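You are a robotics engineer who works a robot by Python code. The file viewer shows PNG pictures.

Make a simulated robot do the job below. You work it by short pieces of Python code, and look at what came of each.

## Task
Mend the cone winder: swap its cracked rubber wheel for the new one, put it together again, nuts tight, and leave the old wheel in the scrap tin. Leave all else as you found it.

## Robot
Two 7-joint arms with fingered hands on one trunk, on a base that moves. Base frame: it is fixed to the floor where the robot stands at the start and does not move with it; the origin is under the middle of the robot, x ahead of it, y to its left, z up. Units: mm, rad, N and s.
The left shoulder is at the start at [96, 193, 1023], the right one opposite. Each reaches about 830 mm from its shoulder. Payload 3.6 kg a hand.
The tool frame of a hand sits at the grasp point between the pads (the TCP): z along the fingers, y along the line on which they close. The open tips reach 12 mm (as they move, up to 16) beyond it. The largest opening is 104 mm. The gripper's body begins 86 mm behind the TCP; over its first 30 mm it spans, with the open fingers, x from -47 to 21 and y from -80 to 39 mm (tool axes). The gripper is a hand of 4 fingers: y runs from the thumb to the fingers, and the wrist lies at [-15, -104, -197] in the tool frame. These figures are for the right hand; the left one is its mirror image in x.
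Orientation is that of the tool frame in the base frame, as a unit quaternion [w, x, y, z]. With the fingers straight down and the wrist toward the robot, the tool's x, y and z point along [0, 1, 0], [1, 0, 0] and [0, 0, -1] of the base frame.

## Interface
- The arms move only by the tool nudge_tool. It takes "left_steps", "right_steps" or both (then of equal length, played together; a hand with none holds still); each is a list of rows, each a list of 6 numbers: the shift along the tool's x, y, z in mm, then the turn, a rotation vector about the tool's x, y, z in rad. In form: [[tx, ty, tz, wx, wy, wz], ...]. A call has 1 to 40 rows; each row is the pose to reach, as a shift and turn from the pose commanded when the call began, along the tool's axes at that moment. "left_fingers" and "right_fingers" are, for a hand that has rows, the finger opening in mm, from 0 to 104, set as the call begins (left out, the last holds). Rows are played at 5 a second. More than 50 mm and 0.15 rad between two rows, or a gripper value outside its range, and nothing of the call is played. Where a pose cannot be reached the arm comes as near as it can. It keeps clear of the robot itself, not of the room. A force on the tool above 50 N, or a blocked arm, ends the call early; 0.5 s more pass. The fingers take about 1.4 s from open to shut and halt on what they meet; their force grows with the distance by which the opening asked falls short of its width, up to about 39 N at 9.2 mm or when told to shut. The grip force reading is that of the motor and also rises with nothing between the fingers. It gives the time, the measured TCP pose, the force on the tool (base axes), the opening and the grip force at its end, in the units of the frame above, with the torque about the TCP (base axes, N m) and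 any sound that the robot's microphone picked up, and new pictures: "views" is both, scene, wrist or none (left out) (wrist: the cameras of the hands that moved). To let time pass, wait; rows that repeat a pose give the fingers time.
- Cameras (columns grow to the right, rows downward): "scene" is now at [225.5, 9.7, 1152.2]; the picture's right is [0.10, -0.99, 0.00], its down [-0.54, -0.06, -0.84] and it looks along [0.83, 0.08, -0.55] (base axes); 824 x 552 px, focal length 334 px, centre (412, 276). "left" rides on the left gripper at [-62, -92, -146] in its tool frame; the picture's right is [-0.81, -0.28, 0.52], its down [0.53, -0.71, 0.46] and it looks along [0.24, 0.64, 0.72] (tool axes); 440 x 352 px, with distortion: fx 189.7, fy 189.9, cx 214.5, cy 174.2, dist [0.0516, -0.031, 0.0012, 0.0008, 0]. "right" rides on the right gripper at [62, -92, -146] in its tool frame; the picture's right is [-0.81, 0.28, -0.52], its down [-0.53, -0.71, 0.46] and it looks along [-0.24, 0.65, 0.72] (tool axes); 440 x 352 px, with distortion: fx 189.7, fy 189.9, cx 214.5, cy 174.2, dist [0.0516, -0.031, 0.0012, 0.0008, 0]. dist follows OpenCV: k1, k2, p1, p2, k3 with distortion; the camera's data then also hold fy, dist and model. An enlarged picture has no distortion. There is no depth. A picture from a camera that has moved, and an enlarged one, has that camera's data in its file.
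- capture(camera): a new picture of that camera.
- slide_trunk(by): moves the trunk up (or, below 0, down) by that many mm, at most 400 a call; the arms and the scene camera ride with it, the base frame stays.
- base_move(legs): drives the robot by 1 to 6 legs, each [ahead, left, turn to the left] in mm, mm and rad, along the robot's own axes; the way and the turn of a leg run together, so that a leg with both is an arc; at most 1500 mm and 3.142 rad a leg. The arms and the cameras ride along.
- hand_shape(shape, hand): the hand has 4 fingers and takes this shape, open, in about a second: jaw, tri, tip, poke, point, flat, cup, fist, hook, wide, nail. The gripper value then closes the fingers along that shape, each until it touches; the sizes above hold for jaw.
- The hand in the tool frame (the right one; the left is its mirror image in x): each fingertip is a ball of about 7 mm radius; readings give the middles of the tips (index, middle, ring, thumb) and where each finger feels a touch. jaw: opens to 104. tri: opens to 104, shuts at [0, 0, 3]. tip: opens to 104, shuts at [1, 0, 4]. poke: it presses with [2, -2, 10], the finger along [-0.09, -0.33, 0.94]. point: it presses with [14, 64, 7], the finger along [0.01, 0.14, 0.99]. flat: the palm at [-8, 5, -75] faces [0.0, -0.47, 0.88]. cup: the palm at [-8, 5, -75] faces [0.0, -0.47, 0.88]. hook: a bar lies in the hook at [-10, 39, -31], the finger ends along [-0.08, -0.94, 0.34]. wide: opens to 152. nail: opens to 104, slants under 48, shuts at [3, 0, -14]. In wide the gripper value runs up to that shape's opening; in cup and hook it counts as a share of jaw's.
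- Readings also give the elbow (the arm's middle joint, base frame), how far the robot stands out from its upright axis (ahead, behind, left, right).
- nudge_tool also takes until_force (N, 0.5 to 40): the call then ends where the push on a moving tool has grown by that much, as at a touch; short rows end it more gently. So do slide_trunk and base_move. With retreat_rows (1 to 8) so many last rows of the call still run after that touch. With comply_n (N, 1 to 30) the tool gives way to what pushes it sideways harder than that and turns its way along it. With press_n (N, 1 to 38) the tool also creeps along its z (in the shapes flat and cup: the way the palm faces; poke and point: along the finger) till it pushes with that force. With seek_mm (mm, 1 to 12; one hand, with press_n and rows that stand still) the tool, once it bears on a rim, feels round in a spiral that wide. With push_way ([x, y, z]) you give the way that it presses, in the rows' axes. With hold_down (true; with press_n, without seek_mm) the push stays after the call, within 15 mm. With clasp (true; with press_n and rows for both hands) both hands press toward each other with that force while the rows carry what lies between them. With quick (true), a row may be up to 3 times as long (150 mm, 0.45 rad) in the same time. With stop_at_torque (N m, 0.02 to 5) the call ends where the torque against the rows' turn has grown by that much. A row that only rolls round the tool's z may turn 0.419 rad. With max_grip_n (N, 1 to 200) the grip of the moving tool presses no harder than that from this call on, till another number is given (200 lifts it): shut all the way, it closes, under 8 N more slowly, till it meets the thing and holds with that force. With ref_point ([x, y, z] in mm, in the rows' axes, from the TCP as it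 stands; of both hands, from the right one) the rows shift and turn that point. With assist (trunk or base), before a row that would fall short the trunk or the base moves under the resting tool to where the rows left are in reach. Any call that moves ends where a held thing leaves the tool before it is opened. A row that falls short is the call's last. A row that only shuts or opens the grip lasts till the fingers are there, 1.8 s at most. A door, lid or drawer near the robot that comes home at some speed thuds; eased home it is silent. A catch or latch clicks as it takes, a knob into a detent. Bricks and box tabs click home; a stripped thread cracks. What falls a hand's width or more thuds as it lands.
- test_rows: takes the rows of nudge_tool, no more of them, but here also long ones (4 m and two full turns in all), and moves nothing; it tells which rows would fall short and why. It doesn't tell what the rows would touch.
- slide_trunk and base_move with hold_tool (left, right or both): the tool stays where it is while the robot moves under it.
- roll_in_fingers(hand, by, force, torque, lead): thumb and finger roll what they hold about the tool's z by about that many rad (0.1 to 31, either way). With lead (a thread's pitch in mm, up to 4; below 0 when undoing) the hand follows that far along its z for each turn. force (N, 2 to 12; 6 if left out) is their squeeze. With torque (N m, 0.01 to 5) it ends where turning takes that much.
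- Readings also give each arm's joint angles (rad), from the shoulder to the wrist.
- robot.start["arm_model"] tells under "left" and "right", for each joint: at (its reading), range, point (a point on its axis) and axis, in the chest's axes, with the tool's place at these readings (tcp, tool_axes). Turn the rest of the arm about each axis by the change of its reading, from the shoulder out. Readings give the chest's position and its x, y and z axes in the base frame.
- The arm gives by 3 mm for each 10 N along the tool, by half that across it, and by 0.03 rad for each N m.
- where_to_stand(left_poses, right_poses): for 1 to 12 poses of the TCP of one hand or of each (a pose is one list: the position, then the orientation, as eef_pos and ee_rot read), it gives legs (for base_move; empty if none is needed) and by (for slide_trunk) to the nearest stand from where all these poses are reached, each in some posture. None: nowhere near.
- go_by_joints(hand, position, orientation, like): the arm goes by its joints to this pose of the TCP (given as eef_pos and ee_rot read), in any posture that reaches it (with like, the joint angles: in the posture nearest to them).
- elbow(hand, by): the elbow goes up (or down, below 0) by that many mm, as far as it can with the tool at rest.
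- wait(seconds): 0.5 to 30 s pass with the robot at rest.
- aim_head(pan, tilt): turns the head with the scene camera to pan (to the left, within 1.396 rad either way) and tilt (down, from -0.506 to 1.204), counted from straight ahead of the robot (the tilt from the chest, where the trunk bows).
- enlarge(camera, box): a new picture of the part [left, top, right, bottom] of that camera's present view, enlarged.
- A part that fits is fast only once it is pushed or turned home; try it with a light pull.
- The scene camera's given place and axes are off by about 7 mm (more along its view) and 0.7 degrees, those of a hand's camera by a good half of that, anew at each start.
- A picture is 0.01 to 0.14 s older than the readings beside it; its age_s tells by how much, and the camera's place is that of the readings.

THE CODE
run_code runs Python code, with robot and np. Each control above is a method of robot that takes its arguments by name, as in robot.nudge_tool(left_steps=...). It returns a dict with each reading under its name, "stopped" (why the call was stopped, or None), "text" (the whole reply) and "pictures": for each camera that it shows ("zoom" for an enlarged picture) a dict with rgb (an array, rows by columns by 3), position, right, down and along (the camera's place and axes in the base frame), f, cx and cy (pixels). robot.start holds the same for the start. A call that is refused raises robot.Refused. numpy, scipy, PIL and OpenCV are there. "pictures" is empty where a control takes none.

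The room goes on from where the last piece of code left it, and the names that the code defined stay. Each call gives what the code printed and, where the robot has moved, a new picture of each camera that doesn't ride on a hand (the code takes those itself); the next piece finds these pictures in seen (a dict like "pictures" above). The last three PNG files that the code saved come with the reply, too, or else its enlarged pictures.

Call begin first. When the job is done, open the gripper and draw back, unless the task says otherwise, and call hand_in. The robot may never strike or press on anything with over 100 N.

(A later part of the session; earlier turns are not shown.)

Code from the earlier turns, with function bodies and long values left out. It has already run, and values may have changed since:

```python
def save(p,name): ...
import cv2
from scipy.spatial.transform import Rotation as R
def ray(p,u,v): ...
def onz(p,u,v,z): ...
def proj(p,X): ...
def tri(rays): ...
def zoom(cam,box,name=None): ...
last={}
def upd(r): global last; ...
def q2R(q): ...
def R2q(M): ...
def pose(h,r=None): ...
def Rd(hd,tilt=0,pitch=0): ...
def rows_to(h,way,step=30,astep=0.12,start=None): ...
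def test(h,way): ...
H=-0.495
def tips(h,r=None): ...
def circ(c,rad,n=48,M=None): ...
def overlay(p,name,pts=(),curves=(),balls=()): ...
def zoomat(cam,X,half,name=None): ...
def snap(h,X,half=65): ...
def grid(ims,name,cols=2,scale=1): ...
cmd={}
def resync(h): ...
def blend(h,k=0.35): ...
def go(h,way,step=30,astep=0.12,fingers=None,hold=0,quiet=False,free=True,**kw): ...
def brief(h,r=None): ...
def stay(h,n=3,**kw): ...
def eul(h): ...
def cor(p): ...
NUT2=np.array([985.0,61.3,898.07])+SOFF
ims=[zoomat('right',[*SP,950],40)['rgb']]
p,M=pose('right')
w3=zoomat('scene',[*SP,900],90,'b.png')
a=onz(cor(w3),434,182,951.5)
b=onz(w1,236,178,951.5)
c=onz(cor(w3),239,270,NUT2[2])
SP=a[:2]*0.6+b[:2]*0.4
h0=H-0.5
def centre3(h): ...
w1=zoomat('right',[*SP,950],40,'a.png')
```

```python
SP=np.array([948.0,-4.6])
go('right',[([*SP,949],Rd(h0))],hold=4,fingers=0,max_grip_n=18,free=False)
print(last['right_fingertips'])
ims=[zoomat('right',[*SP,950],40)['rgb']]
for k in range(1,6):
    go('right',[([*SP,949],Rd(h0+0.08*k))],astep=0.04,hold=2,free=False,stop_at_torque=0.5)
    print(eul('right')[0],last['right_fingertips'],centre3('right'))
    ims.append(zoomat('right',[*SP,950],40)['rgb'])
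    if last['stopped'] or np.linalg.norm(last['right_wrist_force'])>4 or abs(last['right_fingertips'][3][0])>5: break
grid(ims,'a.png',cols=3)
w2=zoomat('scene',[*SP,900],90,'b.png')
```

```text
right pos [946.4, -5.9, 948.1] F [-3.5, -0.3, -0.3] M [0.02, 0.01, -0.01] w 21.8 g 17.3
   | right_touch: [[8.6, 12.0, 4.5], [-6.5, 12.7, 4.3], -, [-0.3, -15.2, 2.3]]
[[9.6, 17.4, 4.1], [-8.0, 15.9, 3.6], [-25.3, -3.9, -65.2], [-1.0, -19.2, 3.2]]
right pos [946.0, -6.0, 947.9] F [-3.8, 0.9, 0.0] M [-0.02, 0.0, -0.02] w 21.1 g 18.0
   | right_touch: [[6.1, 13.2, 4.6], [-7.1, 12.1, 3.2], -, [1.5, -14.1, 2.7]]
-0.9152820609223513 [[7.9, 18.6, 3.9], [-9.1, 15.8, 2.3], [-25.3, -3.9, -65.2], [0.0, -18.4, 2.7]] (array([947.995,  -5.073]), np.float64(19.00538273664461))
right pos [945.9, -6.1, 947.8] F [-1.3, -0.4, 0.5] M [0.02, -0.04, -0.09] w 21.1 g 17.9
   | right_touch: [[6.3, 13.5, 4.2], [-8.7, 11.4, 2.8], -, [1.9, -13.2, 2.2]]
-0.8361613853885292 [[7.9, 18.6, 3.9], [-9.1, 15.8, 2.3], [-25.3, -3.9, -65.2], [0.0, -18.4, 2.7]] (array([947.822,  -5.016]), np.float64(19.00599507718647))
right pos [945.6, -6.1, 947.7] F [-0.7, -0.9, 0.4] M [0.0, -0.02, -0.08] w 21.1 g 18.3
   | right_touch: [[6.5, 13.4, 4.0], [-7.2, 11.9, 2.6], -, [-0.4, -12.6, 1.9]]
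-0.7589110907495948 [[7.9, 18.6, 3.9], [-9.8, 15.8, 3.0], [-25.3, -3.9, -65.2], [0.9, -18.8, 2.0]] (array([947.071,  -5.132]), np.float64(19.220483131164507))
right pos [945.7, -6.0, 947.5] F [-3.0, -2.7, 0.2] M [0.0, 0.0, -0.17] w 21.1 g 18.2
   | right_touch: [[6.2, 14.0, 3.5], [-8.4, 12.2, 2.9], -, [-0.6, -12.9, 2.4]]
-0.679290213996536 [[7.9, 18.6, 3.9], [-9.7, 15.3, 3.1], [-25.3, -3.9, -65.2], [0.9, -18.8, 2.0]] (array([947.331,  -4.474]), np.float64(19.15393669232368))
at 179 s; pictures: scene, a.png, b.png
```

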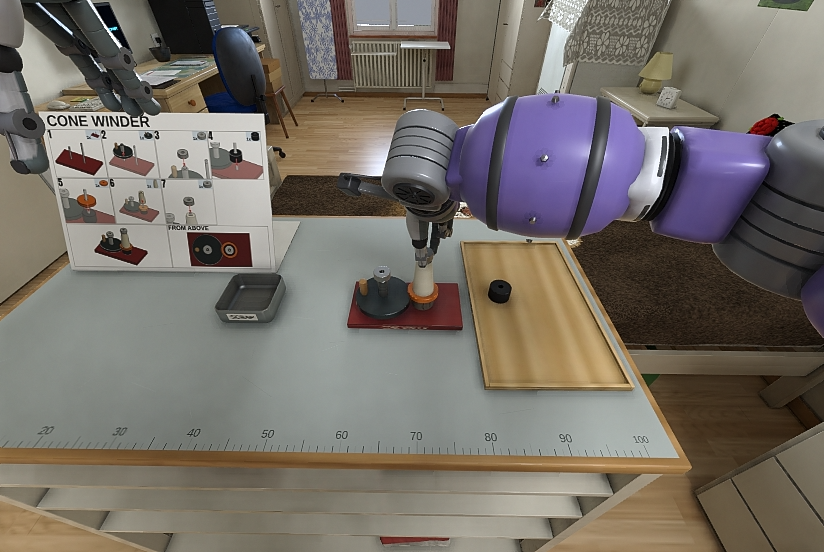

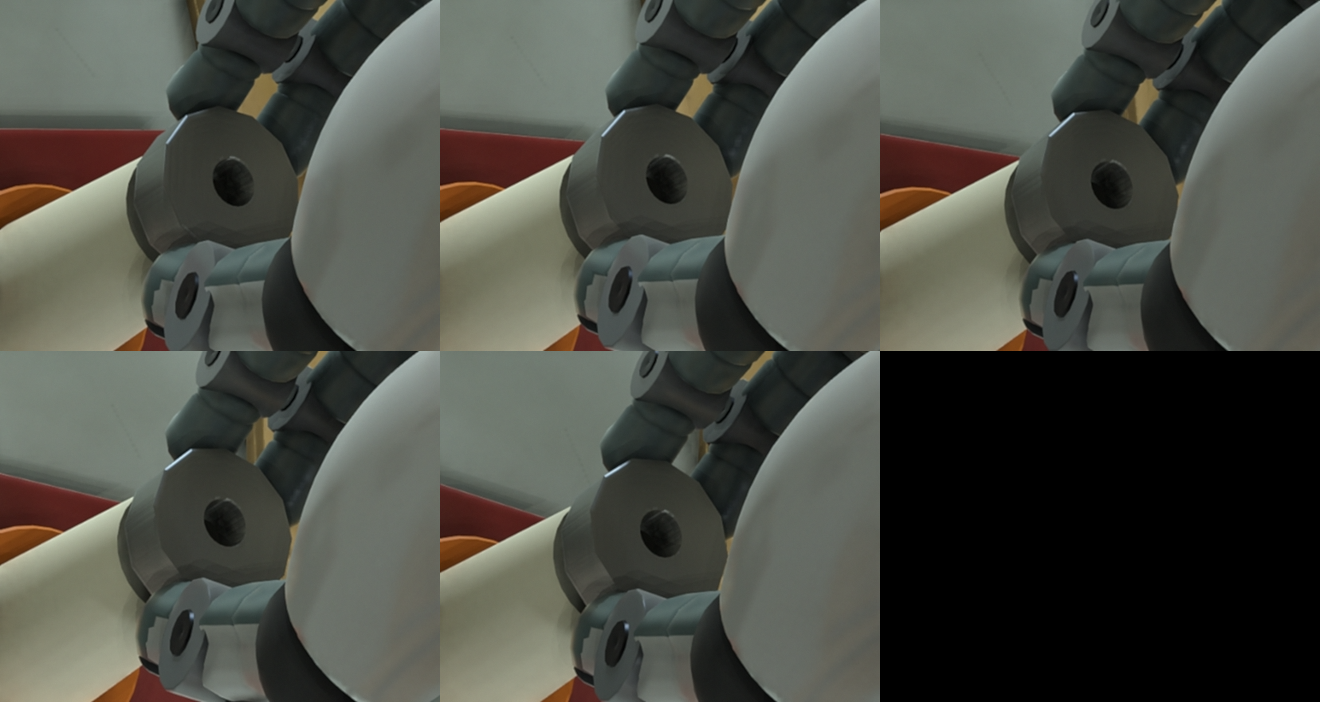

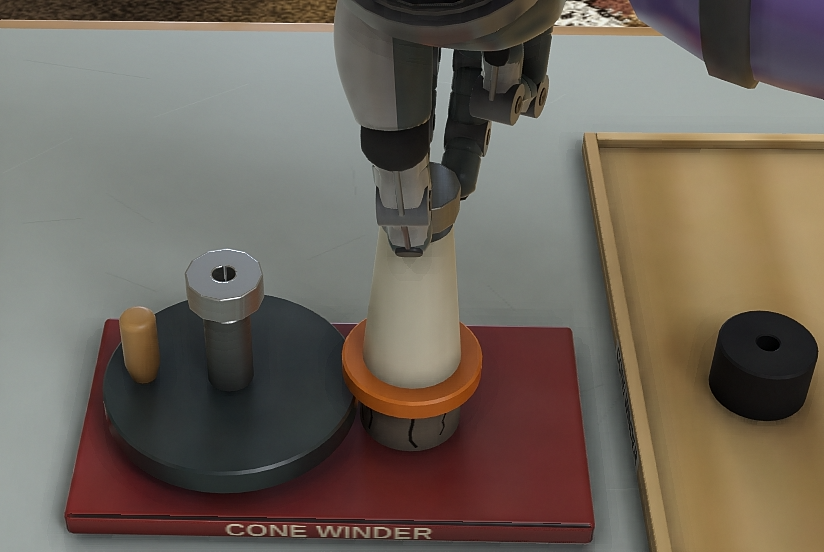

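```python
SP=np.array([946.8,-5.4])
hh=h0+0.32
go('right',[([*SP,949],Rd(hh))],hold=3,fingers=0,max_grip_n=26,free=False)
ims=[zoomat('right',[*SP,950],40)['rgb']]
for k in range(1,6):
    hh+=0.08
    go('right',[([*SP,949],Rd(hh))],astep=0.04,hold=2,free=False,stop_at_torque=0.4)
    print(eul('right')[0],last['right_fingertips'],centre3('right'))
    ims.append(zoomat('right',[*SP,950],40)['rgb'])
    if last['stopped'] or np.linalg.norm(last['right_wrist_force'])>6 or abs(last['right_fingertips'][3][0])>5 or abs(last['right_moment'][2])>0.45: break
grid(ims,'a.png',cols=3)
w2=zoomat('scene',[*SP,900],90,'b.png')
```

```text
right pos [945.3, -5.8, 947.5] F [-3.2, -0.4, 0.5] M [0.02, -0.03, -0.16] w 20.2 g 26.1
   | right_touch: [[5.8, 13.7, 4.3], [-7.6, 11.8, 3.0], -, [-0.5, -13.1, 2.0]]
right pos [945.3, -5.9, 947.0] F [-2.7, -0.3, 0.9] M [0.0, -0.03, -0.22] w 20.3 g 26.2
   | right_touch: [[7.4, 14.3, 4.2], [-8.4, 12.2, 3.6], -, [0.1, -12.9, 1.5]]
-0.6032372685759093 [[7.9, 18.6, 3.9], [-9.7, 15.3, 3.1], [-25.3, -3.9, -65.2], [0.9, -18.8, 2.0]] (array([946.816,  -4.25 ]), np.float64(19.154825097136804))
!! off by [ 2.5 -5.6  2.8]
right pos [949.3, -11.0, 951.8] F [7.6, -9.7, 3.5] M [-0.03, 0.0, -0.01] w 5.7 g 26.3
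   | right_touch: [[7.3, 5.9, 2.7], -, -, -]
-0.5208412483677979 [[9.0, 10.0, 3.6], [-4.9, 10.1, 3.2], [-25.3, -3.9, -65.2], [-8.8, 6.7, -4.8]] (array([948.832,  -8.461]), np.float64(13.633433664602116))
at 183 s; pictures: scene, a.png, b.png
```

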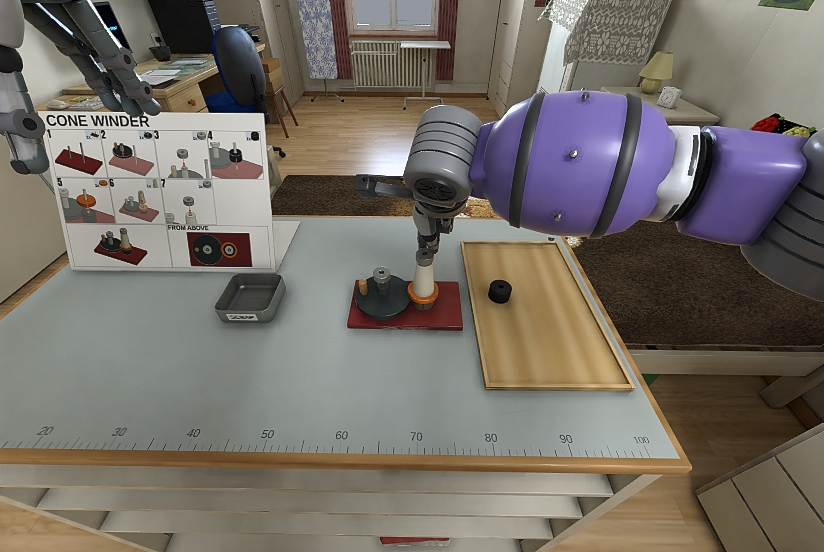

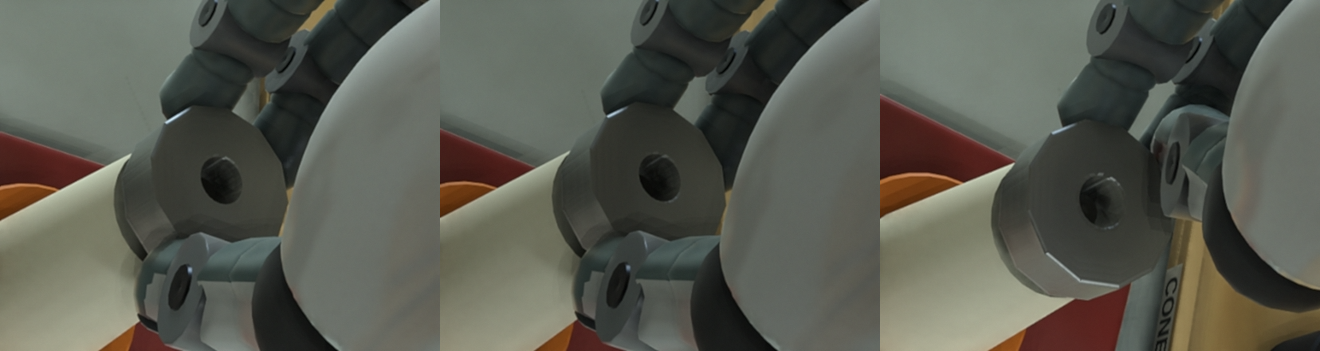

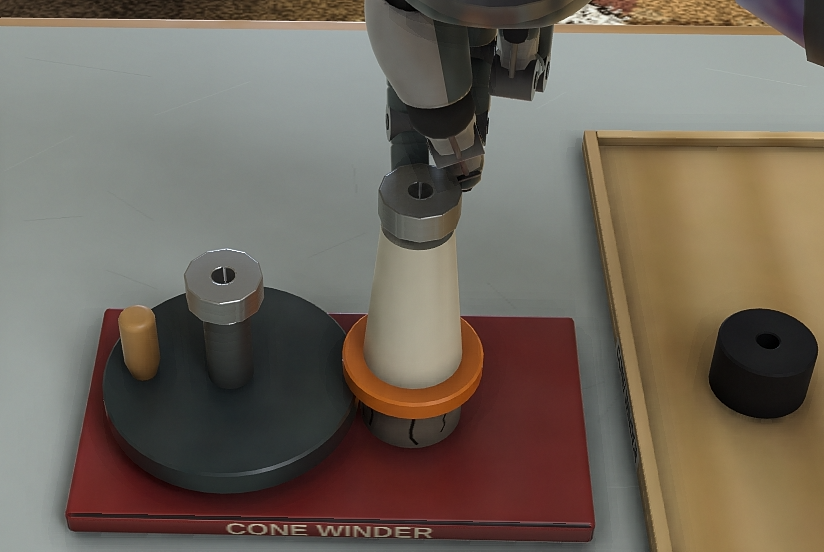

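```python
pc,Mc=cmd['right']
d=np.array([7.6,-9.7,0]); d/=np.linalg.norm(d)
go('right',[(pc+d*16,Mc)],step=1.5,hold=2,free=False)
print(last['right_fingertips'])
if np.linalg.norm(last['right_wrist_force'])>2:
    pc,Mc=cmd['right']; go('right',[(pc+d*6,Mc)],step=1.5,hold=2,free=False)
pc,Mc=cmd['right']
go('right',[(pc+np.array([0,0,45]),Mc)],step=10,hold=1)
stay('right',4,fingers=55)
go('right',[([*SP,1000],Rd(H))],hold=2)
w3=zoomat('scene',[*SP,900],90,'b.png')
w1=zoomat('right',[*SP,950],40,'c.png')
```

```text
right pos [956.8, -16.8, 949.4] F [8.4, -2.3, -4.1] M [-0.06, 0.02, -0.04] w 0.0 g 26.4
   | right_touch: [[8.7, -0.6, 2.1], -, -, -]
   | stopped in row 8 (right hand): the held thing left the tool; the commanded pose is now the measured one
[[10.2, 2.9, 2.3], [-7.2, 10.0, 5.5], [-25.3, -3.9, -65.2], [-7.3, 5.9, -3.1]]
right pos [961.3, -19.9, 948.8] F [5.8, 0.9, -0.8] M [-0.03, 0.02, -0.02] w 0.0 g 26.0
   | right_touch: [[6.6, -4.1, 1.1], -, -, -]
right pos [958.1, -19.1, 995.0] F [0.0, -0.4, 0.9] M [0.02, 0.04, 0.01] w 0.0 g 26.1
right pos [958.1, -19.0, 994.8] F [0.0, -0.3, -0.1] M [0.0, 0.01, -0.03] w 54.6 g 0.1
right pos [947.4, -6.3, 999.4] F [-0.3, -0.8, 0.1] M [-0.02, 0.0, 0.02] w 54.6 g 0.1
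at 191 s; pictures: scene, b.png, c.png
```

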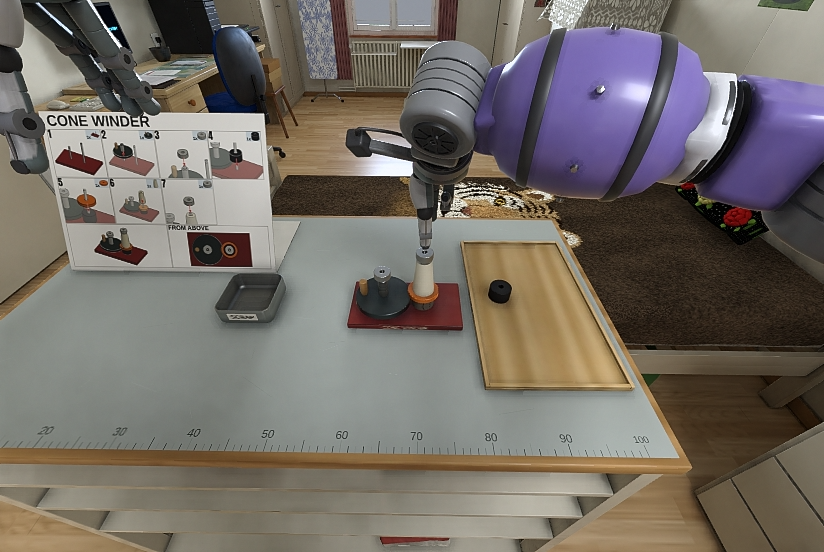

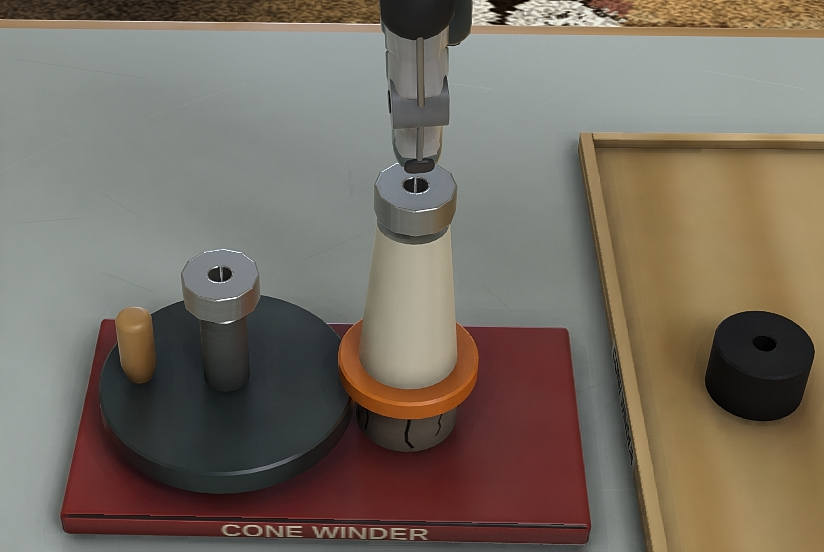

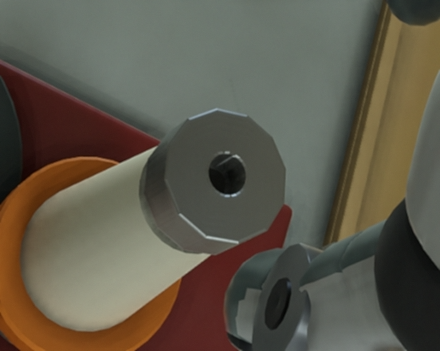

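```python
P=[860,-60,1090]
test('right',[(P,Rd(H+0.7,0.9))])
go('right',[([*SP,1040],Rd(H)),(P,Rd(H+0.7,0.9))],hold=2,fingers=26,max_grip_n=200)
ims=[]
for sh in ('tri','jaw'):
    upd(robot.hand_shape(shape=sh,hand='right'))
    stay('right',7,fingers=26)
    print(last['right_fingertips'])
    p,M=pose('right')
    z=zoomat('scene',p+M@np.array([0,-10,-45]),110); q=cor(z); T=tips('right')
    overlay(q,sh+'.png',balls=list(T),curves=[circ(p+M@np.array([0,0,-10]),14,M=M@R.from_rotvec([0,np.pi/2,0]).as_matrix()),np.array([p,p-80*M[:,2]])])
print(last['right_joint angles'])
```

```text
every row is in reach
right fingertips at the last pose, as now bent (base frame): [[889.0, -43.0, 1095.0], [892.0, -54.0, 1081.0], [863.0, -118.0, 1105.0], [822.0, -64.0, 1088.0]]
right pos [857.5, -60.1, 1090.6] F [0.9, -0.1, 0.8] M [0.02, 0.02, -0.01] w 23.7 g 0.1
right pos [857.7, -60.3, 1090.5] F [0.1, -0.6, -1.0] M [-0.01, 0.03, 0.01] w 24.8 g 0.0
[[9.3, 20.0, 3.9], [-8.6, 19.8, 4.6], [-24.6, -7.6, -54.6], [-0.1, -21.1, 2.8]]
right pos [857.7, -60.3, 1090.5] F [-1.0, 0.9, -0.5] M [0.03, -0.01, -0.04] w 25.8 g 0.0
[[7.1, 20.4, 4.5], [-11.2, 19.1, 3.9], [-28.6, 21.3, -0.3], [0.0, -21.1, 3.3]]
[1.817, 0.81, -1.042, 1.367, -0.963, 1.234, -3.002]
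at 201 s; pictures: scene, tri.png, jaw.png
```

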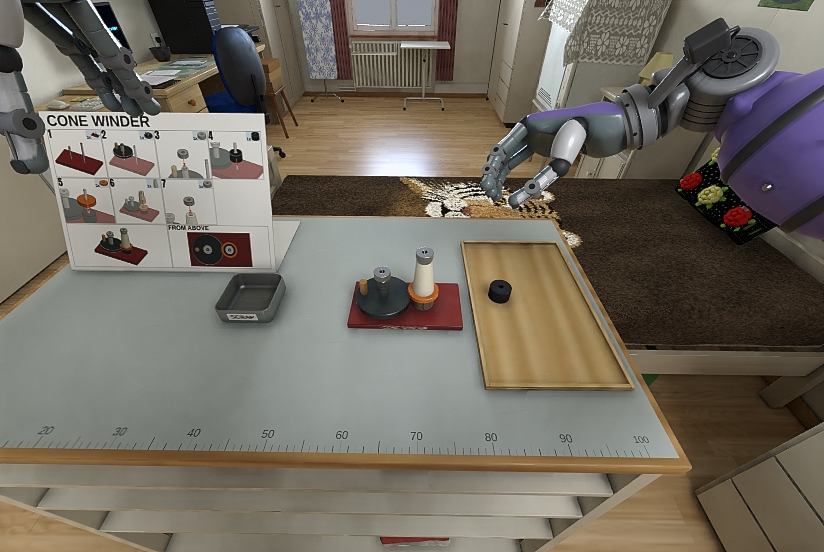

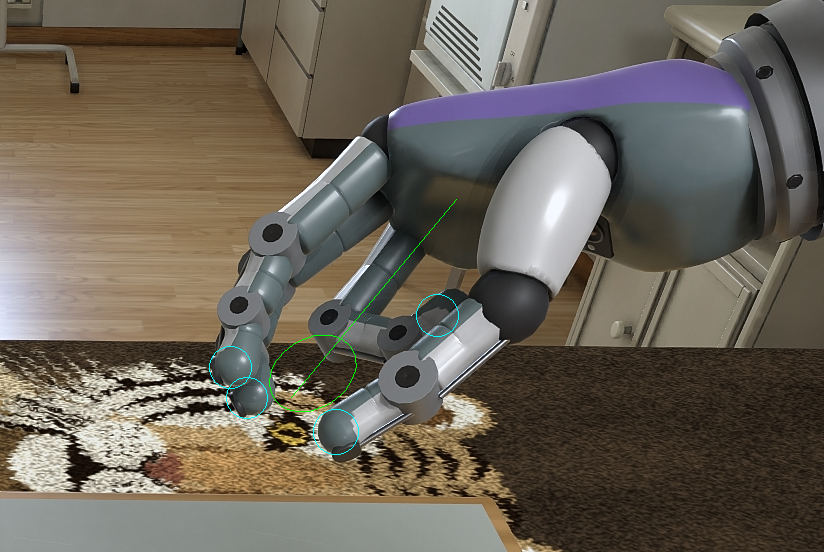

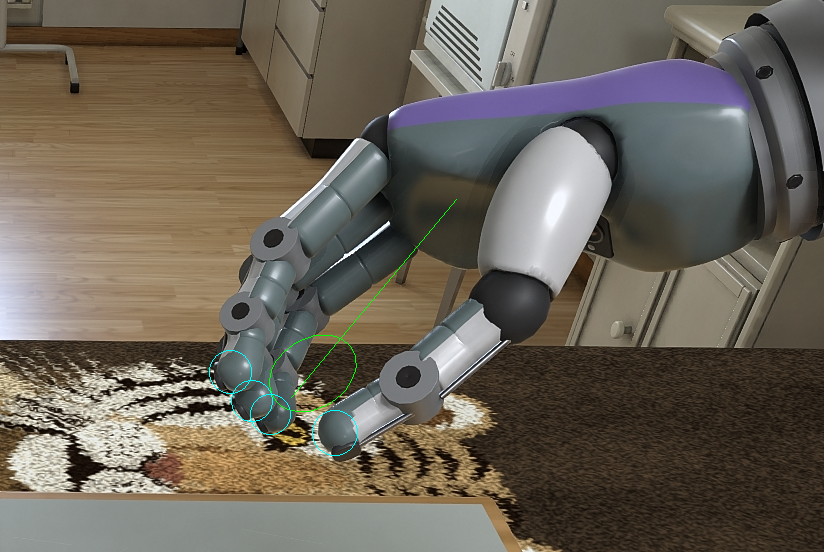

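```python
upd(robot.hand_shape(shape='tri',hand='right'))
SP=np.array([947.3,-4.8])
go('right',[([*SP,1040],Rd(H)),([*SP,985],Rd(H))],fingers=44,hold=2)
go('right',[([*SP,947.5],Rd(H))],step=8,hold=2,until_force=4)
stay('right',7,fingers=20,max_grip_n=200,free=False)
print(last['right_fingertips'],centre3('right'))
def meanF(h,t=1.0):
    r=upd(robot.wait(seconds=t)); return np.array(r[h+'_wrist_force']),np.array(r[h+'_moment'])
for i in range(2):
    F,Mo=meanF('right'); print(F,Mo)
    pc,Mc=cmd['right']
    go('right',[(pc+np.array([F[0],F[1],0])*0.2,Mc)],hold=2,free=False)
pc,Mc=cmd['right']; print(pc,centre3('right'))
for dz in (1,2,3,4,5,6):
    go('right',[(pc+np.array([0,0,dz]),Mc)],hold=3,free=False)
    if last['right_wrist_force'][2]<-14: break
print(last['right_fingertips'])
go('right',[(pc+np.array([0,0,2]),Mc)],hold=3,free=False)
stay('right',3,fingers=42,free=False)
```

```text
right pos [946.9, -2.8, 982.7] F [0.1, 0.0, -0.3] M [-0.01, 0.01, 0.01] w 44.4 g 0.0
right pos [947.9, -5.5, 948.1] F [-0.8, 0.2, -0.6] M [0.02, -0.04, 0.0] w 44.4 g 0.0
right pos [948.1, -5.1, 948.0] F [0.3, 0.9, -0.2] M [-0.03, 0.01, -0.03] w 22.6 g 10.5
   | right_touch: [[7.3, 13.1, 3.5], [-6.8, 13.7, 3.9], -, [0.0, -14.1, 2.4]]
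[[10.0, 17.3, 4.1], [-8.6, 18.3, 4.5], [-25.2, -5.1, -65.8], [1.0, -18.9, 2.8]] (array([948.536,  -5.578]), np.float64(19.558469090504044))
[ 1.6  1.  -0.3] [ 0.   -0.04 -0.05]
right pos [948.2, -5.0, 948.0] F [1.1, 0.1, 0.4] M [0.01, -0.02, -0.04] w 22.2 g 10.8
   | right_touch: [[6.4, 13.0, 3.6], [-7.4, 13.9, 3.5], -, [-0.8, -14.3, 3.3]]
[ 0.1  0.3 -0.1] [-0.03  0.   -0.05]
right pos [947.6, -5.2, 947.7] F [-0.6, 0.2, 0.5] M [-0.01, -0.02, -0.04] w 22.1 g 10.1
   | right_touch: [[7.0, 13.2, 3.7], [-7.9, 12.7, 3.9], -, [-1.1, -13.9, 2.9]]
[947.85   -4.785 947.71 ] (array([947.497,  -5.886]), np.float64(19.726789780719926))
right pos [947.6, -5.1, 948.0] F [0.1, 1.3, -2.3] M [-0.02, 0.0, -0.02] w 22.1 g 9.4
   | right_touch: [[6.8, 12.8, 4.2], [-7.5, 13.1, 3.7], -, [-1.4, -14.5, 2.9]]
right pos [946.9, -4.1, 948.2] F [0.3, 0.5, -3.3] M [0.01, -0.03, -0.07] w 22.0 g 9.1
   | right_touch: [[7.0, 13.0, 4.5], [-7.9, 13.2, 4.1], -, [-1.1, -14.7, 3.2]]
right pos [948.1, -3.6, 949.3] F [1.3, -0.2, -3.2] M [0.01, 0.02, -0.01] w 21.0 g 4.1
   | right_touch: [[7.5, 12.7, 4.5], [-8.0, 14.9, 4.8], -, [-1.3, -13.2, 3.4]]
right pos [948.3, -4.3, 950.5] F [0.8, 1.1, -3.9] M [0.04, 0.0, -0.05] w 21.1 g 4.7
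   | right_touch: [[5.6, 12.8, 4.4], [-8.0, 14.0, 5.1], -, [-0.5, -13.8, 2.6]]
right pos [948.4, -3.8, 952.1] F [0.9, 1.6, -3.7] M [0.04, 0.03, -0.03] w 21.0 g 5.4
   | right_touch: [[6.4, 12.1, 3.8], [-7.9, 12.9, 4.8], -, [-1.2, -14.1, 3.5]]
right pos [948.9, -4.0, 953.1] F [0.3, 1.6, -3.9] M [-0.01, 0.0, 0.01] w 21.1 g 5.2
   | right_touch: [[6.1, 11.9, 4.2], [-8.1, 12.8, 4.7], -, [-0.8, -14.4, 2.9]]
[[8.9, 17.5, 3.7], [-9.3, 19.2, 4.2], [-25.0, -3.4, -64.0], [-0.8, -19.7, 3.7]]
right pos [947.5, -3.9, 950.1] F [0.7, 2.3, 1.2] M [0.01, -0.04, -0.01] w 21.9 g 10.7
   | right_touch: [[6.0, 11.3, 4.2], [-7.1, 12.7, 3.2], -, [-0.7, -14.6, 2.7]]
right pos [948.1, -4.0, 949.5] F [0.3, -0.9, -0.5] M [0.02, 0.0, -0.02] w 42.0 g 0.0
at 221 s; pictures: scene
```

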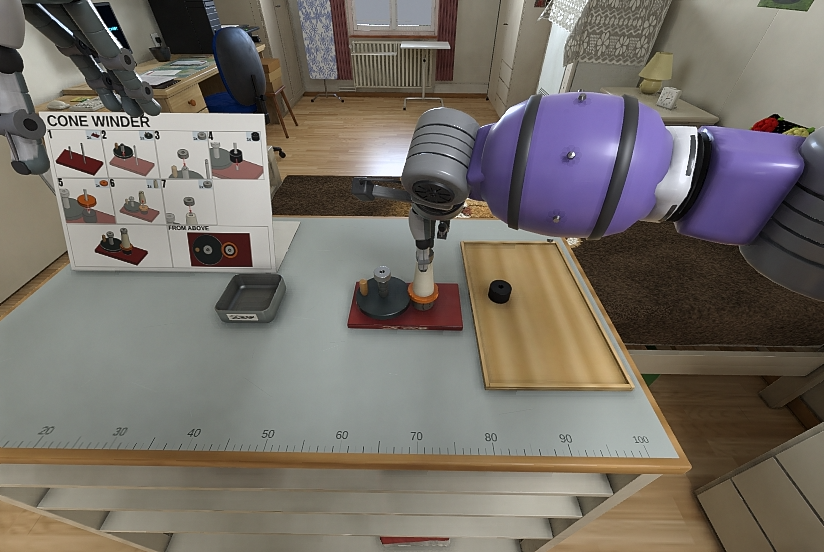

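```python
SP=np.array([947.8,-5.0])
hh=H-0.3
go('right',[([*SP,948.5],Rd(hh))],hold=2)
stay('right',7,fingers=20,free=False)
def recentre(h,k=0.15):
    F=np.array(last[h+'_wrist_force']); pc,Mc=cmd[h]
    return pc+np.array([F[0],F[1],0])*k
go('right',[(recentre('right'),None)],hold=5,fingers=12,free=False)
print(last['right_fingertips'],centre3('right'))
ims=[]; zs=[]
def nutview():
    z=zoomat('right',[*SP,950],32); zs.append(z); ims.append(z['rgb'])
nutview()
for k in range(8):
    hh+=0.06
    go('right',[(recentre('right'),Rd(hh))],astep=0.03,hold=2,free=False,quiet=True)
    ft=last['right_fingertips']
    print(round(hh,2),last['right_eef_pos'],last['right_wrist_force'],last['right_moment'],last['right_width'],last['right_gripper_force'],ft[0],ft[1],ft[3])
    nutview()
    if last['stopped'] or np.linalg.norm(last['right_wrist_force'])>7 or abs(ft[3][0])>5 or abs(last['right_moment'][2])>0.5: break
grid(ims,'a.png',cols=3)
w2=zoomat('scene',[*SP,900],90,'b.png')
```

```text
right pos [946.8, -5.0, 948.6] F [-0.1, 0.5, -0.2] M [-0.03, 0.03, 0.01] w 42.0 g 0.0
right pos [946.8, -4.8, 948.6] F [-0.7, -0.5, 0.3] M [-0.01, 0.01, 0.06] w 22.4 g 10.3
   | right_touch: [[5.9, 13.3, 3.7], [-6.6, 12.3, 3.7], -, [0.9, -13.1, 2.2]]
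right pos [946.6, -5.4, 948.8] F [-1.6, -1.4, 0.5] M [-0.02, -0.01, -0.02] w 17.8 g 23.7
   | right_touch: [[6.7, 12.5, 4.1], [-7.3, 13.7, 3.9], -, [1.1, -12.6, 2.9]]
[[10.0, 16.2, 4.3], [-8.2, 17.3, 3.6], [-25.6, -4.0, -64.6], [0.2, -17.4, 2.3]] (array([947.186,  -6.077]), np.float64(18.30340831596826))
-0.73 [946.6, -5.4, 948.8] [-0.9, -1.9, -0.5] [0.03, 0.01, -0.01] 18.3 25.4 [8.8, 17.4, 4.1] [-9.0, 15.2, 3.5] [0.3, -17.5, 2.4]
-0.67 [947.4, -5.0, 949.7] [-1.8, -1.2, 0.7] [0.01, -0.01, -0.05] 17.9 27.0 [8.8, 17.4, 4.1] [-9.0, 15.2, 3.5] [2.1, -18.1, 2.8]
-0.61 [947.3, -5.4, 949.7] [-1.1, -2.3, 0.1] [0.01, 0.01, -0.19] 17.9 24.9 [9.9, 16.0, 3.2] [-9.0, 15.2, 3.5] [2.7, -17.7, 3.4]
-0.55 [947.2, -5.4, 949.8] [-0.9, -1.1, 0.5] [0.0, 0.0, -0.23] 17.5 24.6 [8.9, 17.0, 3.9] [-8.7, 15.4, 3.4] [2.7, -17.7, 3.4]
-0.49 [947.4, -5.2, 949.8] [-0.7, -0.6, -0.2] [-0.01, 0.0, -0.29] 18.1 26.1 [8.3, 16.8, 4.3] [-9.9, 15.2, 4.9] [2.7, -17.7, 3.4]
-0.43 [947.3, -5.0, 949.7] [0.7, 0.6, -0.3] [-0.03, -0.04, -0.28] 18.2 25.4 [8.9, 17.4, 4.2] [-9.7, 15.8, 3.7] [0.0, -18.0, 1.9]
-0.37 [947.8, -3.5, 948.8] [1.5, 4.7, 0.6] [-0.01, -0.04, 0.05] 17.4 22.8 [9.4, 16.2, 3.4] [-8.3, 16.8, 3.4] [-6.7, -18.0, 1.5]
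at 234 s; pictures: scene, a.png, b.png
```

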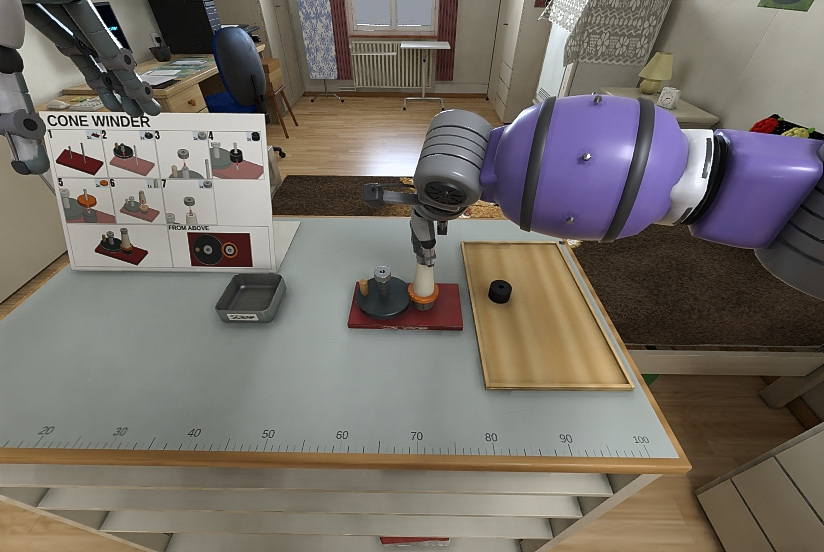

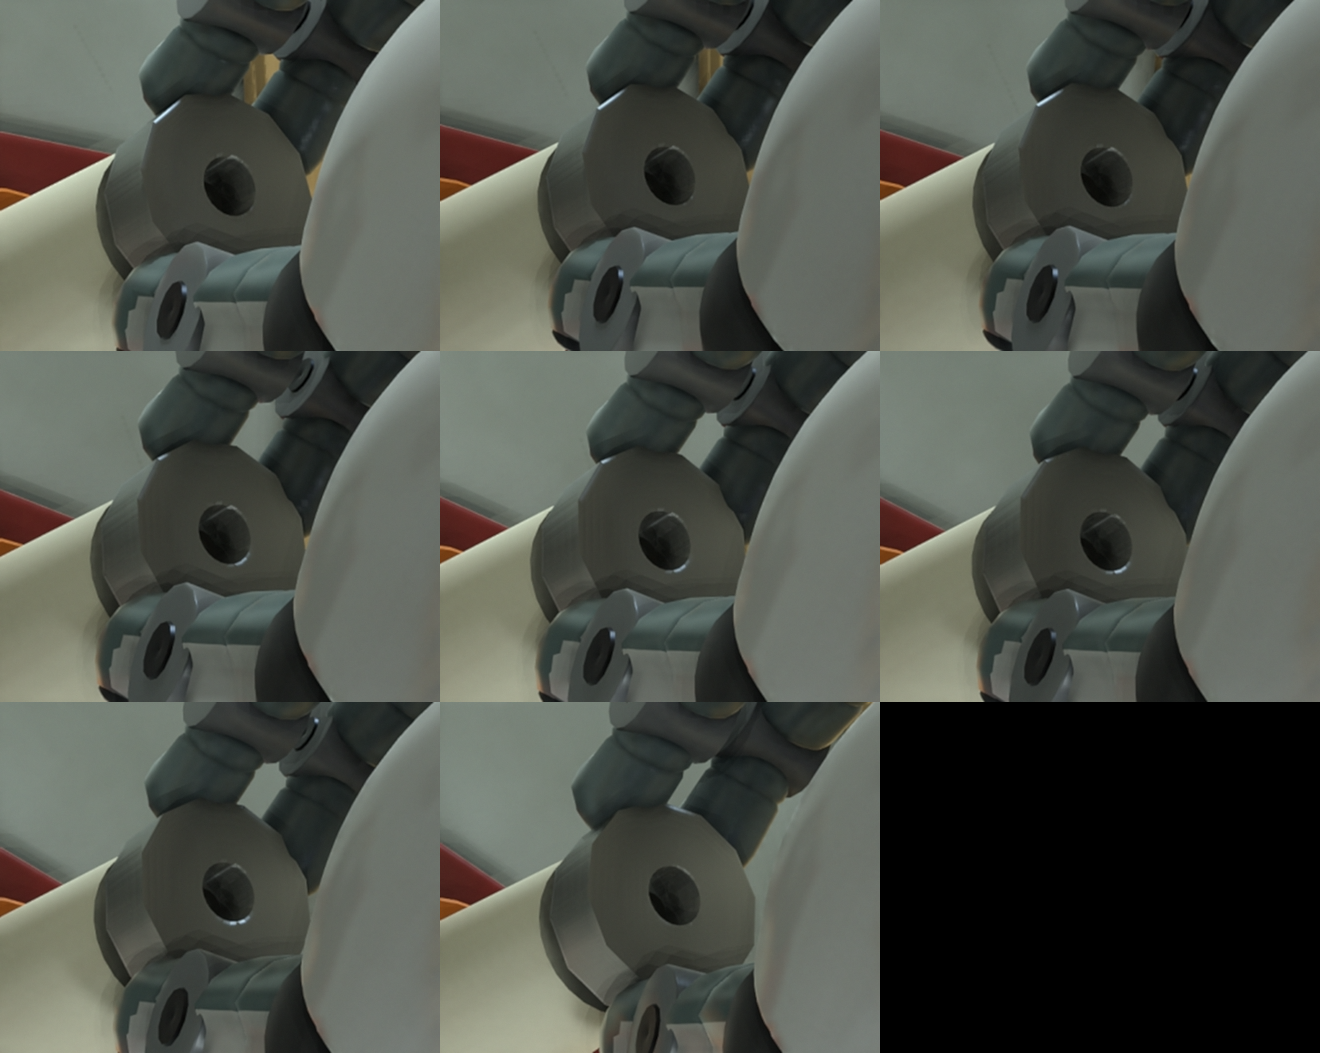

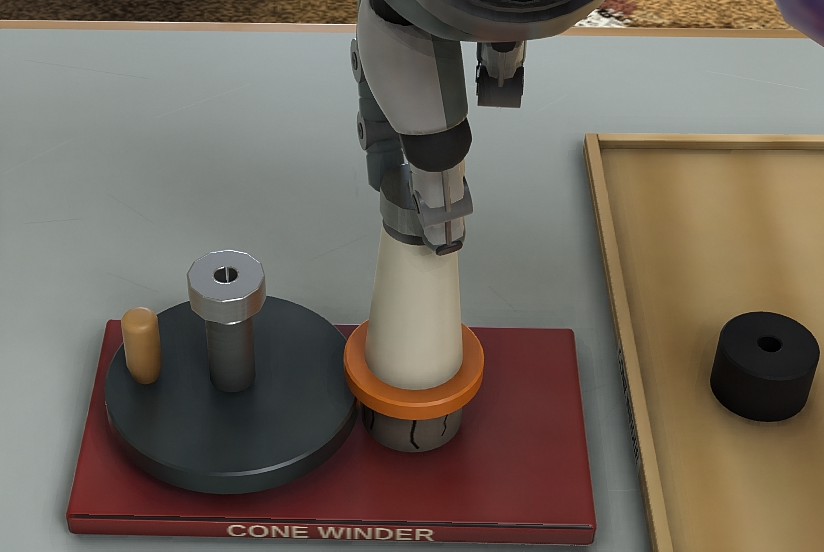

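```python
stay('right',3,fingers=42,free=False)
z=zoomat('right',[*SP,950],32); zs.append(z)
def topview(p,c,z,half=20,n=320):
    g=np.linspace(-half,half,n); X,Y=np.meshgrid(-g,-g,indexing='ij')
    P=np.stack([c[0]+X.ravel(),c[1]+Y.ravel(),np.full(n*n,z)],1)
    uv=proj(p,P).reshape(n,n,2).astype(np.float32)
    im=cv2.remap(p['rgb'],uv[...,0],uv[...,1],cv2.INTER_LINEAR)
    return np.clip(im.astype(float)*1.8,0,255).astype(np.uint8)
grid([topview(z,SP,951.5) for z in zs],'a.png',cols=3)
```

```text
right pos [946.5, -5.2, 948.2] F [0.1, -0.6, 0.9] M [0.03, -0.02, 0.01] w 42.8 g 0.0
at 236 s; pictures: scene, a.png
```

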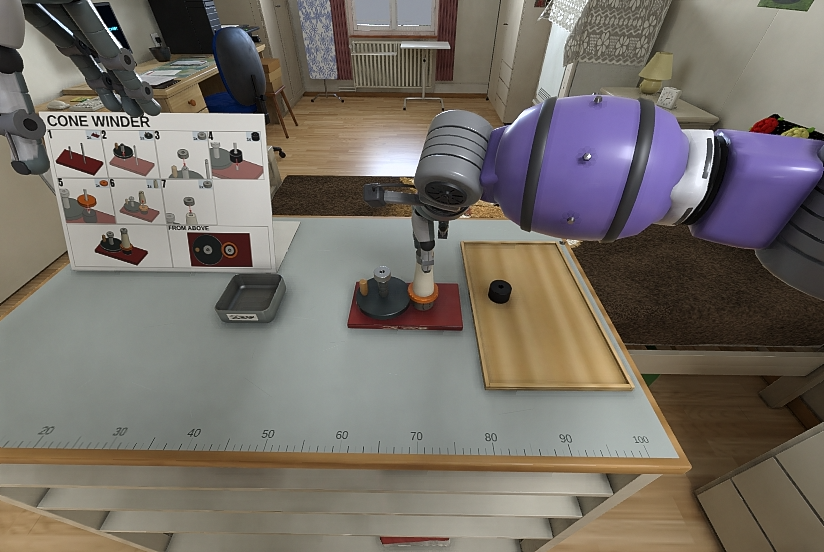

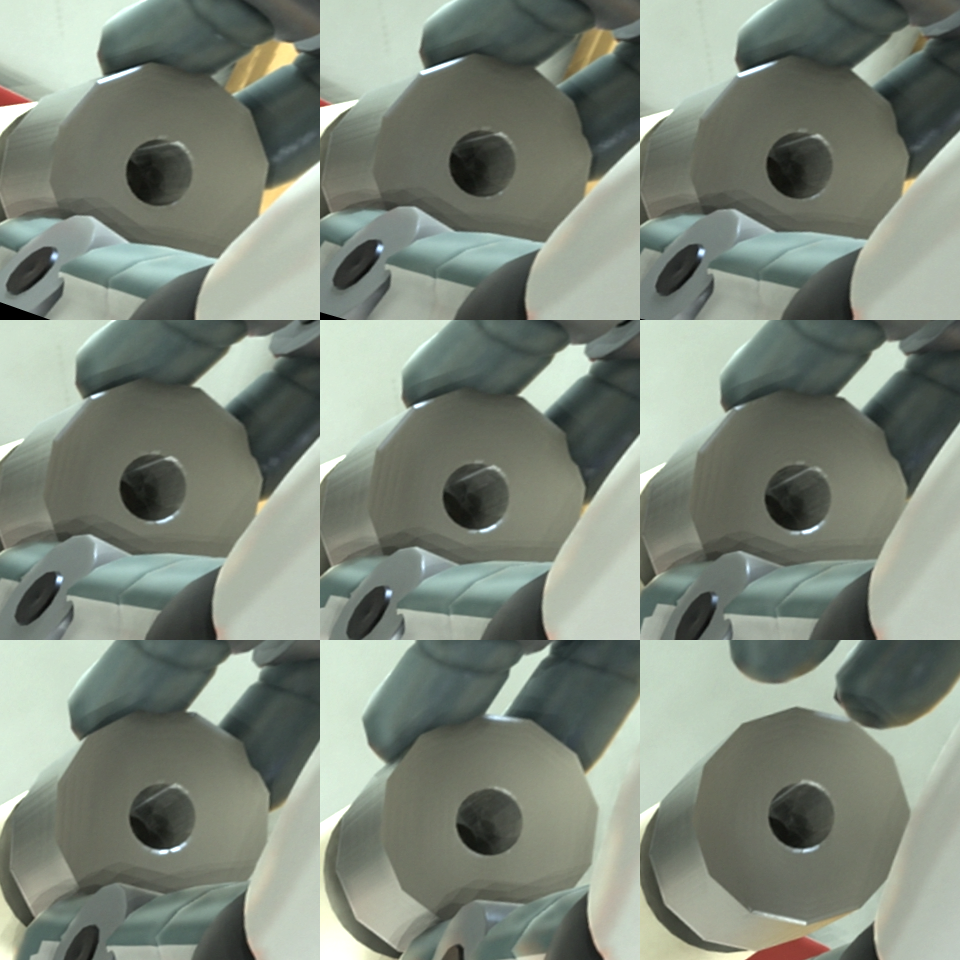

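```python
SP=np.array([947.5,-5.0]); ZN=948.5
hh=H-0.9
go('right',[([*SP,ZN],Rd(hh))],astep=0.14,hold=1)
stay('right',4,fingers=20,free=False)
zs=[zoomat('right',[*SP,950],32)]
for k in range(8):
    hh+=0.15
    go('right',[(recentre('right'),Rd(hh))],astep=0.075,hold=1,free=False,quiet=True)
    ft=last['right_fingertips']
    print(round(hh,2),last['right_eef_pos'],last['right_wrist_force'],last['right_moment'],last['right_width'],last['right_gripper_force'],ft[0],ft[1],ft[3])
    zs.append(zoomat('right',[*SP,950],32))
    if last['stopped'] or np.linalg.norm(last['right_wrist_force'])>7 or abs(ft[3][0])>5 or abs(last['right_moment'][2])>0.5: break
grid([z['rgb'] for z in zs],'a.png',cols=3,scale=0.8)
```

```text
right pos [947.8, -4.4, 950.0] F [-0.3, 0.4, 0.3] M [0.02, 0.01, 0.01] w 42.8 g 0.0
right pos [948.0, -4.2, 950.1] F [0.3, 1.9, 0.7] M [0.01, 0.0, -0.01] w 22.3 g 9.9
   | right_touch: [[5.7, 14.1, 4.3], [-7.2, 15.0, 4.6], -, [1.6, -12.5, 2.1]]
-1.25 [947.4, -4.6, 950.2] [-0.6, 1.3, 0.4] [0.01, -0.02, -0.05] 22.4 14.4 [8.3, 18.5, 3.6] [-9.1, 17.2, 3.7] [1.1, -17.7, 3.2]
-1.1 [947.8, -4.4, 949.8] [-1.3, 0.3, 2.9] [0.01, 0.04, -0.04] 22.9 12.4 [7.7, 17.8, 3.9] [-8.6, 18.8, 2.9] [-0.2, -18.4, 3.0]
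-0.95 [947.9, -4.6, 950.1] [-2.1, 0.3, 2.0] [0.02, -0.01, -0.04] 21.4 8.8 [9.4, 16.9, 3.7] [-9.0, 18.1, 4.2] [-0.2, -18.4, 3.0]
-0.8 [947.3, -4.4, 949.9] [-2.4, 0.3, 2.7] [-0.02, 0.0, -0.03] 23.0 12.4 [8.8, 17.9, 2.5] [-10.2, 18.3, 3.2] [-0.2, -18.4, 3.0]
-0.65 [946.1, -4.6, 949.6] [-1.6, 0.0, 2.7] [0.0, -0.03, -0.04] 21.6 6.6 [9.1, 17.7, 3.9] [-9.0, 18.0, 4.4] [-0.2, -18.4, 3.0]
-0.5 [945.8, -4.6, 949.7] [-0.8, -0.2, 0.5] [0.01, -0.01, -0.01] 21.8 8.1 [9.1, 17.7, 3.9] [-9.0, 18.0, 4.4] [-0.2, -18.4, 3.0]
-0.35 [945.9, -4.6, 949.4] [-0.5, -1.9, 3.4] [-0.03, -0.01, 0.01] 22.1 8.9 [9.1, 17.7, 3.9] [-9.0, 18.0, 4.4] [-0.2, -18.4, 3.0]
-0.2 [945.6, -4.8, 949.4] [0.3, -0.6, 1.9] [0.0, -0.01, 0.0] 22.1 10.3 [9.1, 17.7, 3.9] [-9.0, 18.0, 4.4] [-0.2, -18.4, 3.0]
at 249 s; pictures: scene, a.png
```

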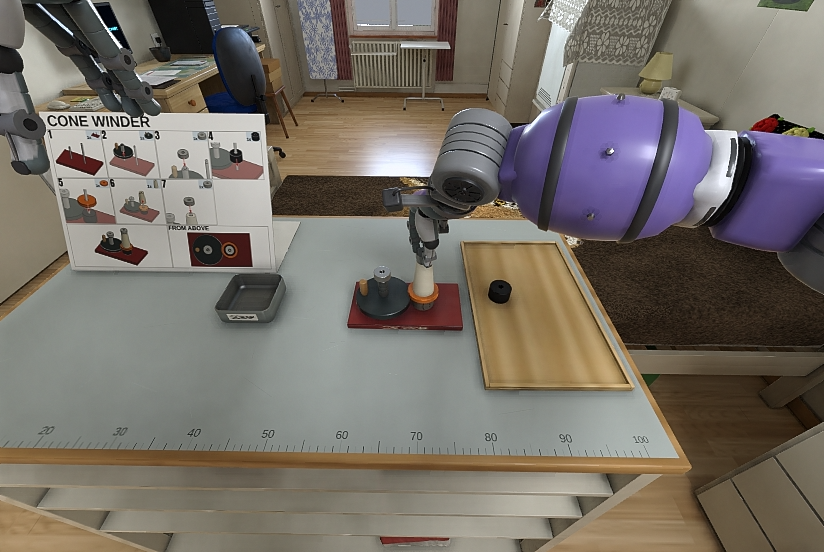

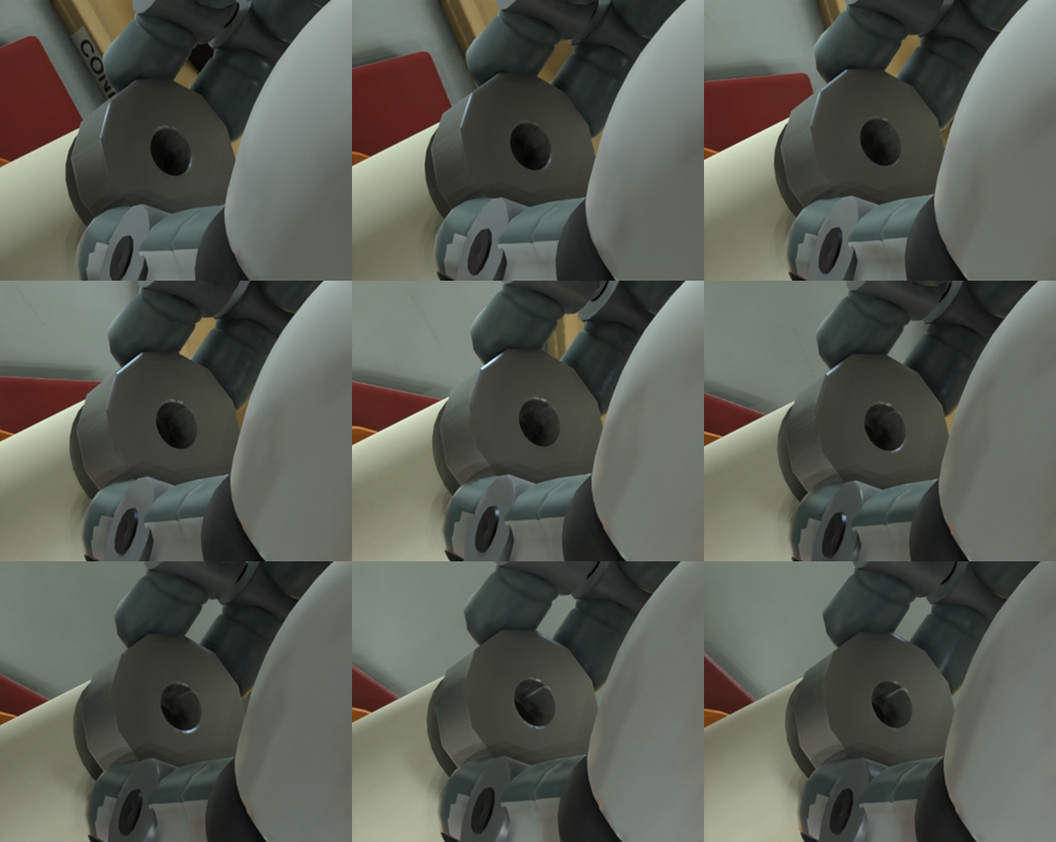

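```python
SP=np.array([946.8,-4.8]); total=1.6
def line(h,tag=''):
    ft=last[h+'_fingertips']
    print(tag,last[h+'_eef_pos'],'F',last[h+'_wrist_force'],'M',last[h+'_moment'],'w',last[h+'_width'],'g',last[h+'_gripper_force'],ft[0],ft[1],ft[3],last['stopped'] or '')
def unstroke(z,ha=H-1.1,hb=H+0.6,rise=0.4):
    stay('right',2,fingers=40,free=False,quiet=True)
    go('right',[([*SP,z],Rd(ha))],astep=0.14,hold=1,quiet=True)
    stay('right',4,fingers=19,free=False,quiet=True); line('right','grip')
    go('right',[([*SP,z+rise],Rd(hb))],astep=0.1,hold=2,free=False,quiet=True,stop_at_torque=0.2); line('right','turn')
    go('right',[([*SP,z+rise+3],None)],hold=4,free=False,quiet=True); line('right','pull')
    fz=last['right_wrist_force'][2]
    return fz
ims=[]
for i in range(3):
    fz=unstroke(ZN); total+=1.7; ZN+=0.4
    ims.append(zoomat('scene',[*SP,940],69)['rgb'][100:400,270:570])
    if fz>-1.5: print('free?'); break
    go('right',[([*SP,ZN],None)],hold=1,free=False,quiet=True)
grid(ims,'a.png',cols=3)
```

```text
grip [946.5, -4.6, 946.9] F [0.5, 1.1, 0.5] M [-0.02, 0.0, -0.03] w 22.0 g 6.9 [8.9, 17.0, 4.5] [-9.0, 18.6, 3.2] [0.1, -19.1, 2.7] 
turn [947.0, -5.0, 948.9] F [-1.0, -3.5, -0.2] M [-0.06, 0.01, -0.01] w 21.7 g 11.1 [7.8, 16.7, 4.7] [-9.0, 18.6, 3.2] [0.1, -19.1, 2.7] 
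pull [946.9, -4.4, 949.9] F [1.2, -2.3, -4.2] M [-0.02, -0.03, -0.01] w 20.8 g 6.7 [8.3, 17.0, 3.9] [-9.6, 19.4, 4.4] [0.1, -19.1, 2.7] 
grip [947.0, -3.6, 948.0] F [0.3, 0.4, 0.5] M [-0.03, 0.01, 0.04] w 20.7 g 8.8 [8.4, 18.0, 3.4] [-9.0, 17.3, 4.1] [0.1, -18.7, 3.7] 
turn [947.4, -5.5, 950.1] F [-0.7, -0.1, 0.7] M [-0.01, 0.0, -0.03] w 20.1 g 5.8 [8.5, 16.1, 4.5] [-9.0, 17.3, 4.1] [0.1, -18.7, 3.7] 
pull [946.0, -6.2, 950.3] F [-0.4, -0.1, -4.2] M [-0.02, -0.01, 0.02] w 20.1 g 6.8 [8.6, 17.8, 4.0] [-8.3, 17.5, 4.7] [0.1, -18.7, 3.7] 
grip [946.7, -5.0, 950.2] F [-0.8, 0.8, -0.3] M [-0.01, 0.01, 0.01] w 21.0 g 7.7 [9.1, 17.8, 3.6] [-9.5, 17.0, 3.9] [0.0, -18.2, 2.9] 
turn [947.1, -5.3, 950.2] F [-0.2, -1.0, 0.1] M [0.0, 0.01, -0.06] w 22.1 g 12.8 [9.2, 16.7, 4.4] [-9.5, 17.0, 3.9] [-1.6, -19.3, 2.1] 
pull [948.6, -5.9, 952.1] F [-0.7, -0.6, -4.6] M [0.0, -0.03, 0.0] w 20.9 g 8.2 [9.2, 18.0, 3.9] [-8.1, 18.0, 3.7] [-1.0, -20.3, 3.4]
at 289 s; pictures: scene, a.png
```

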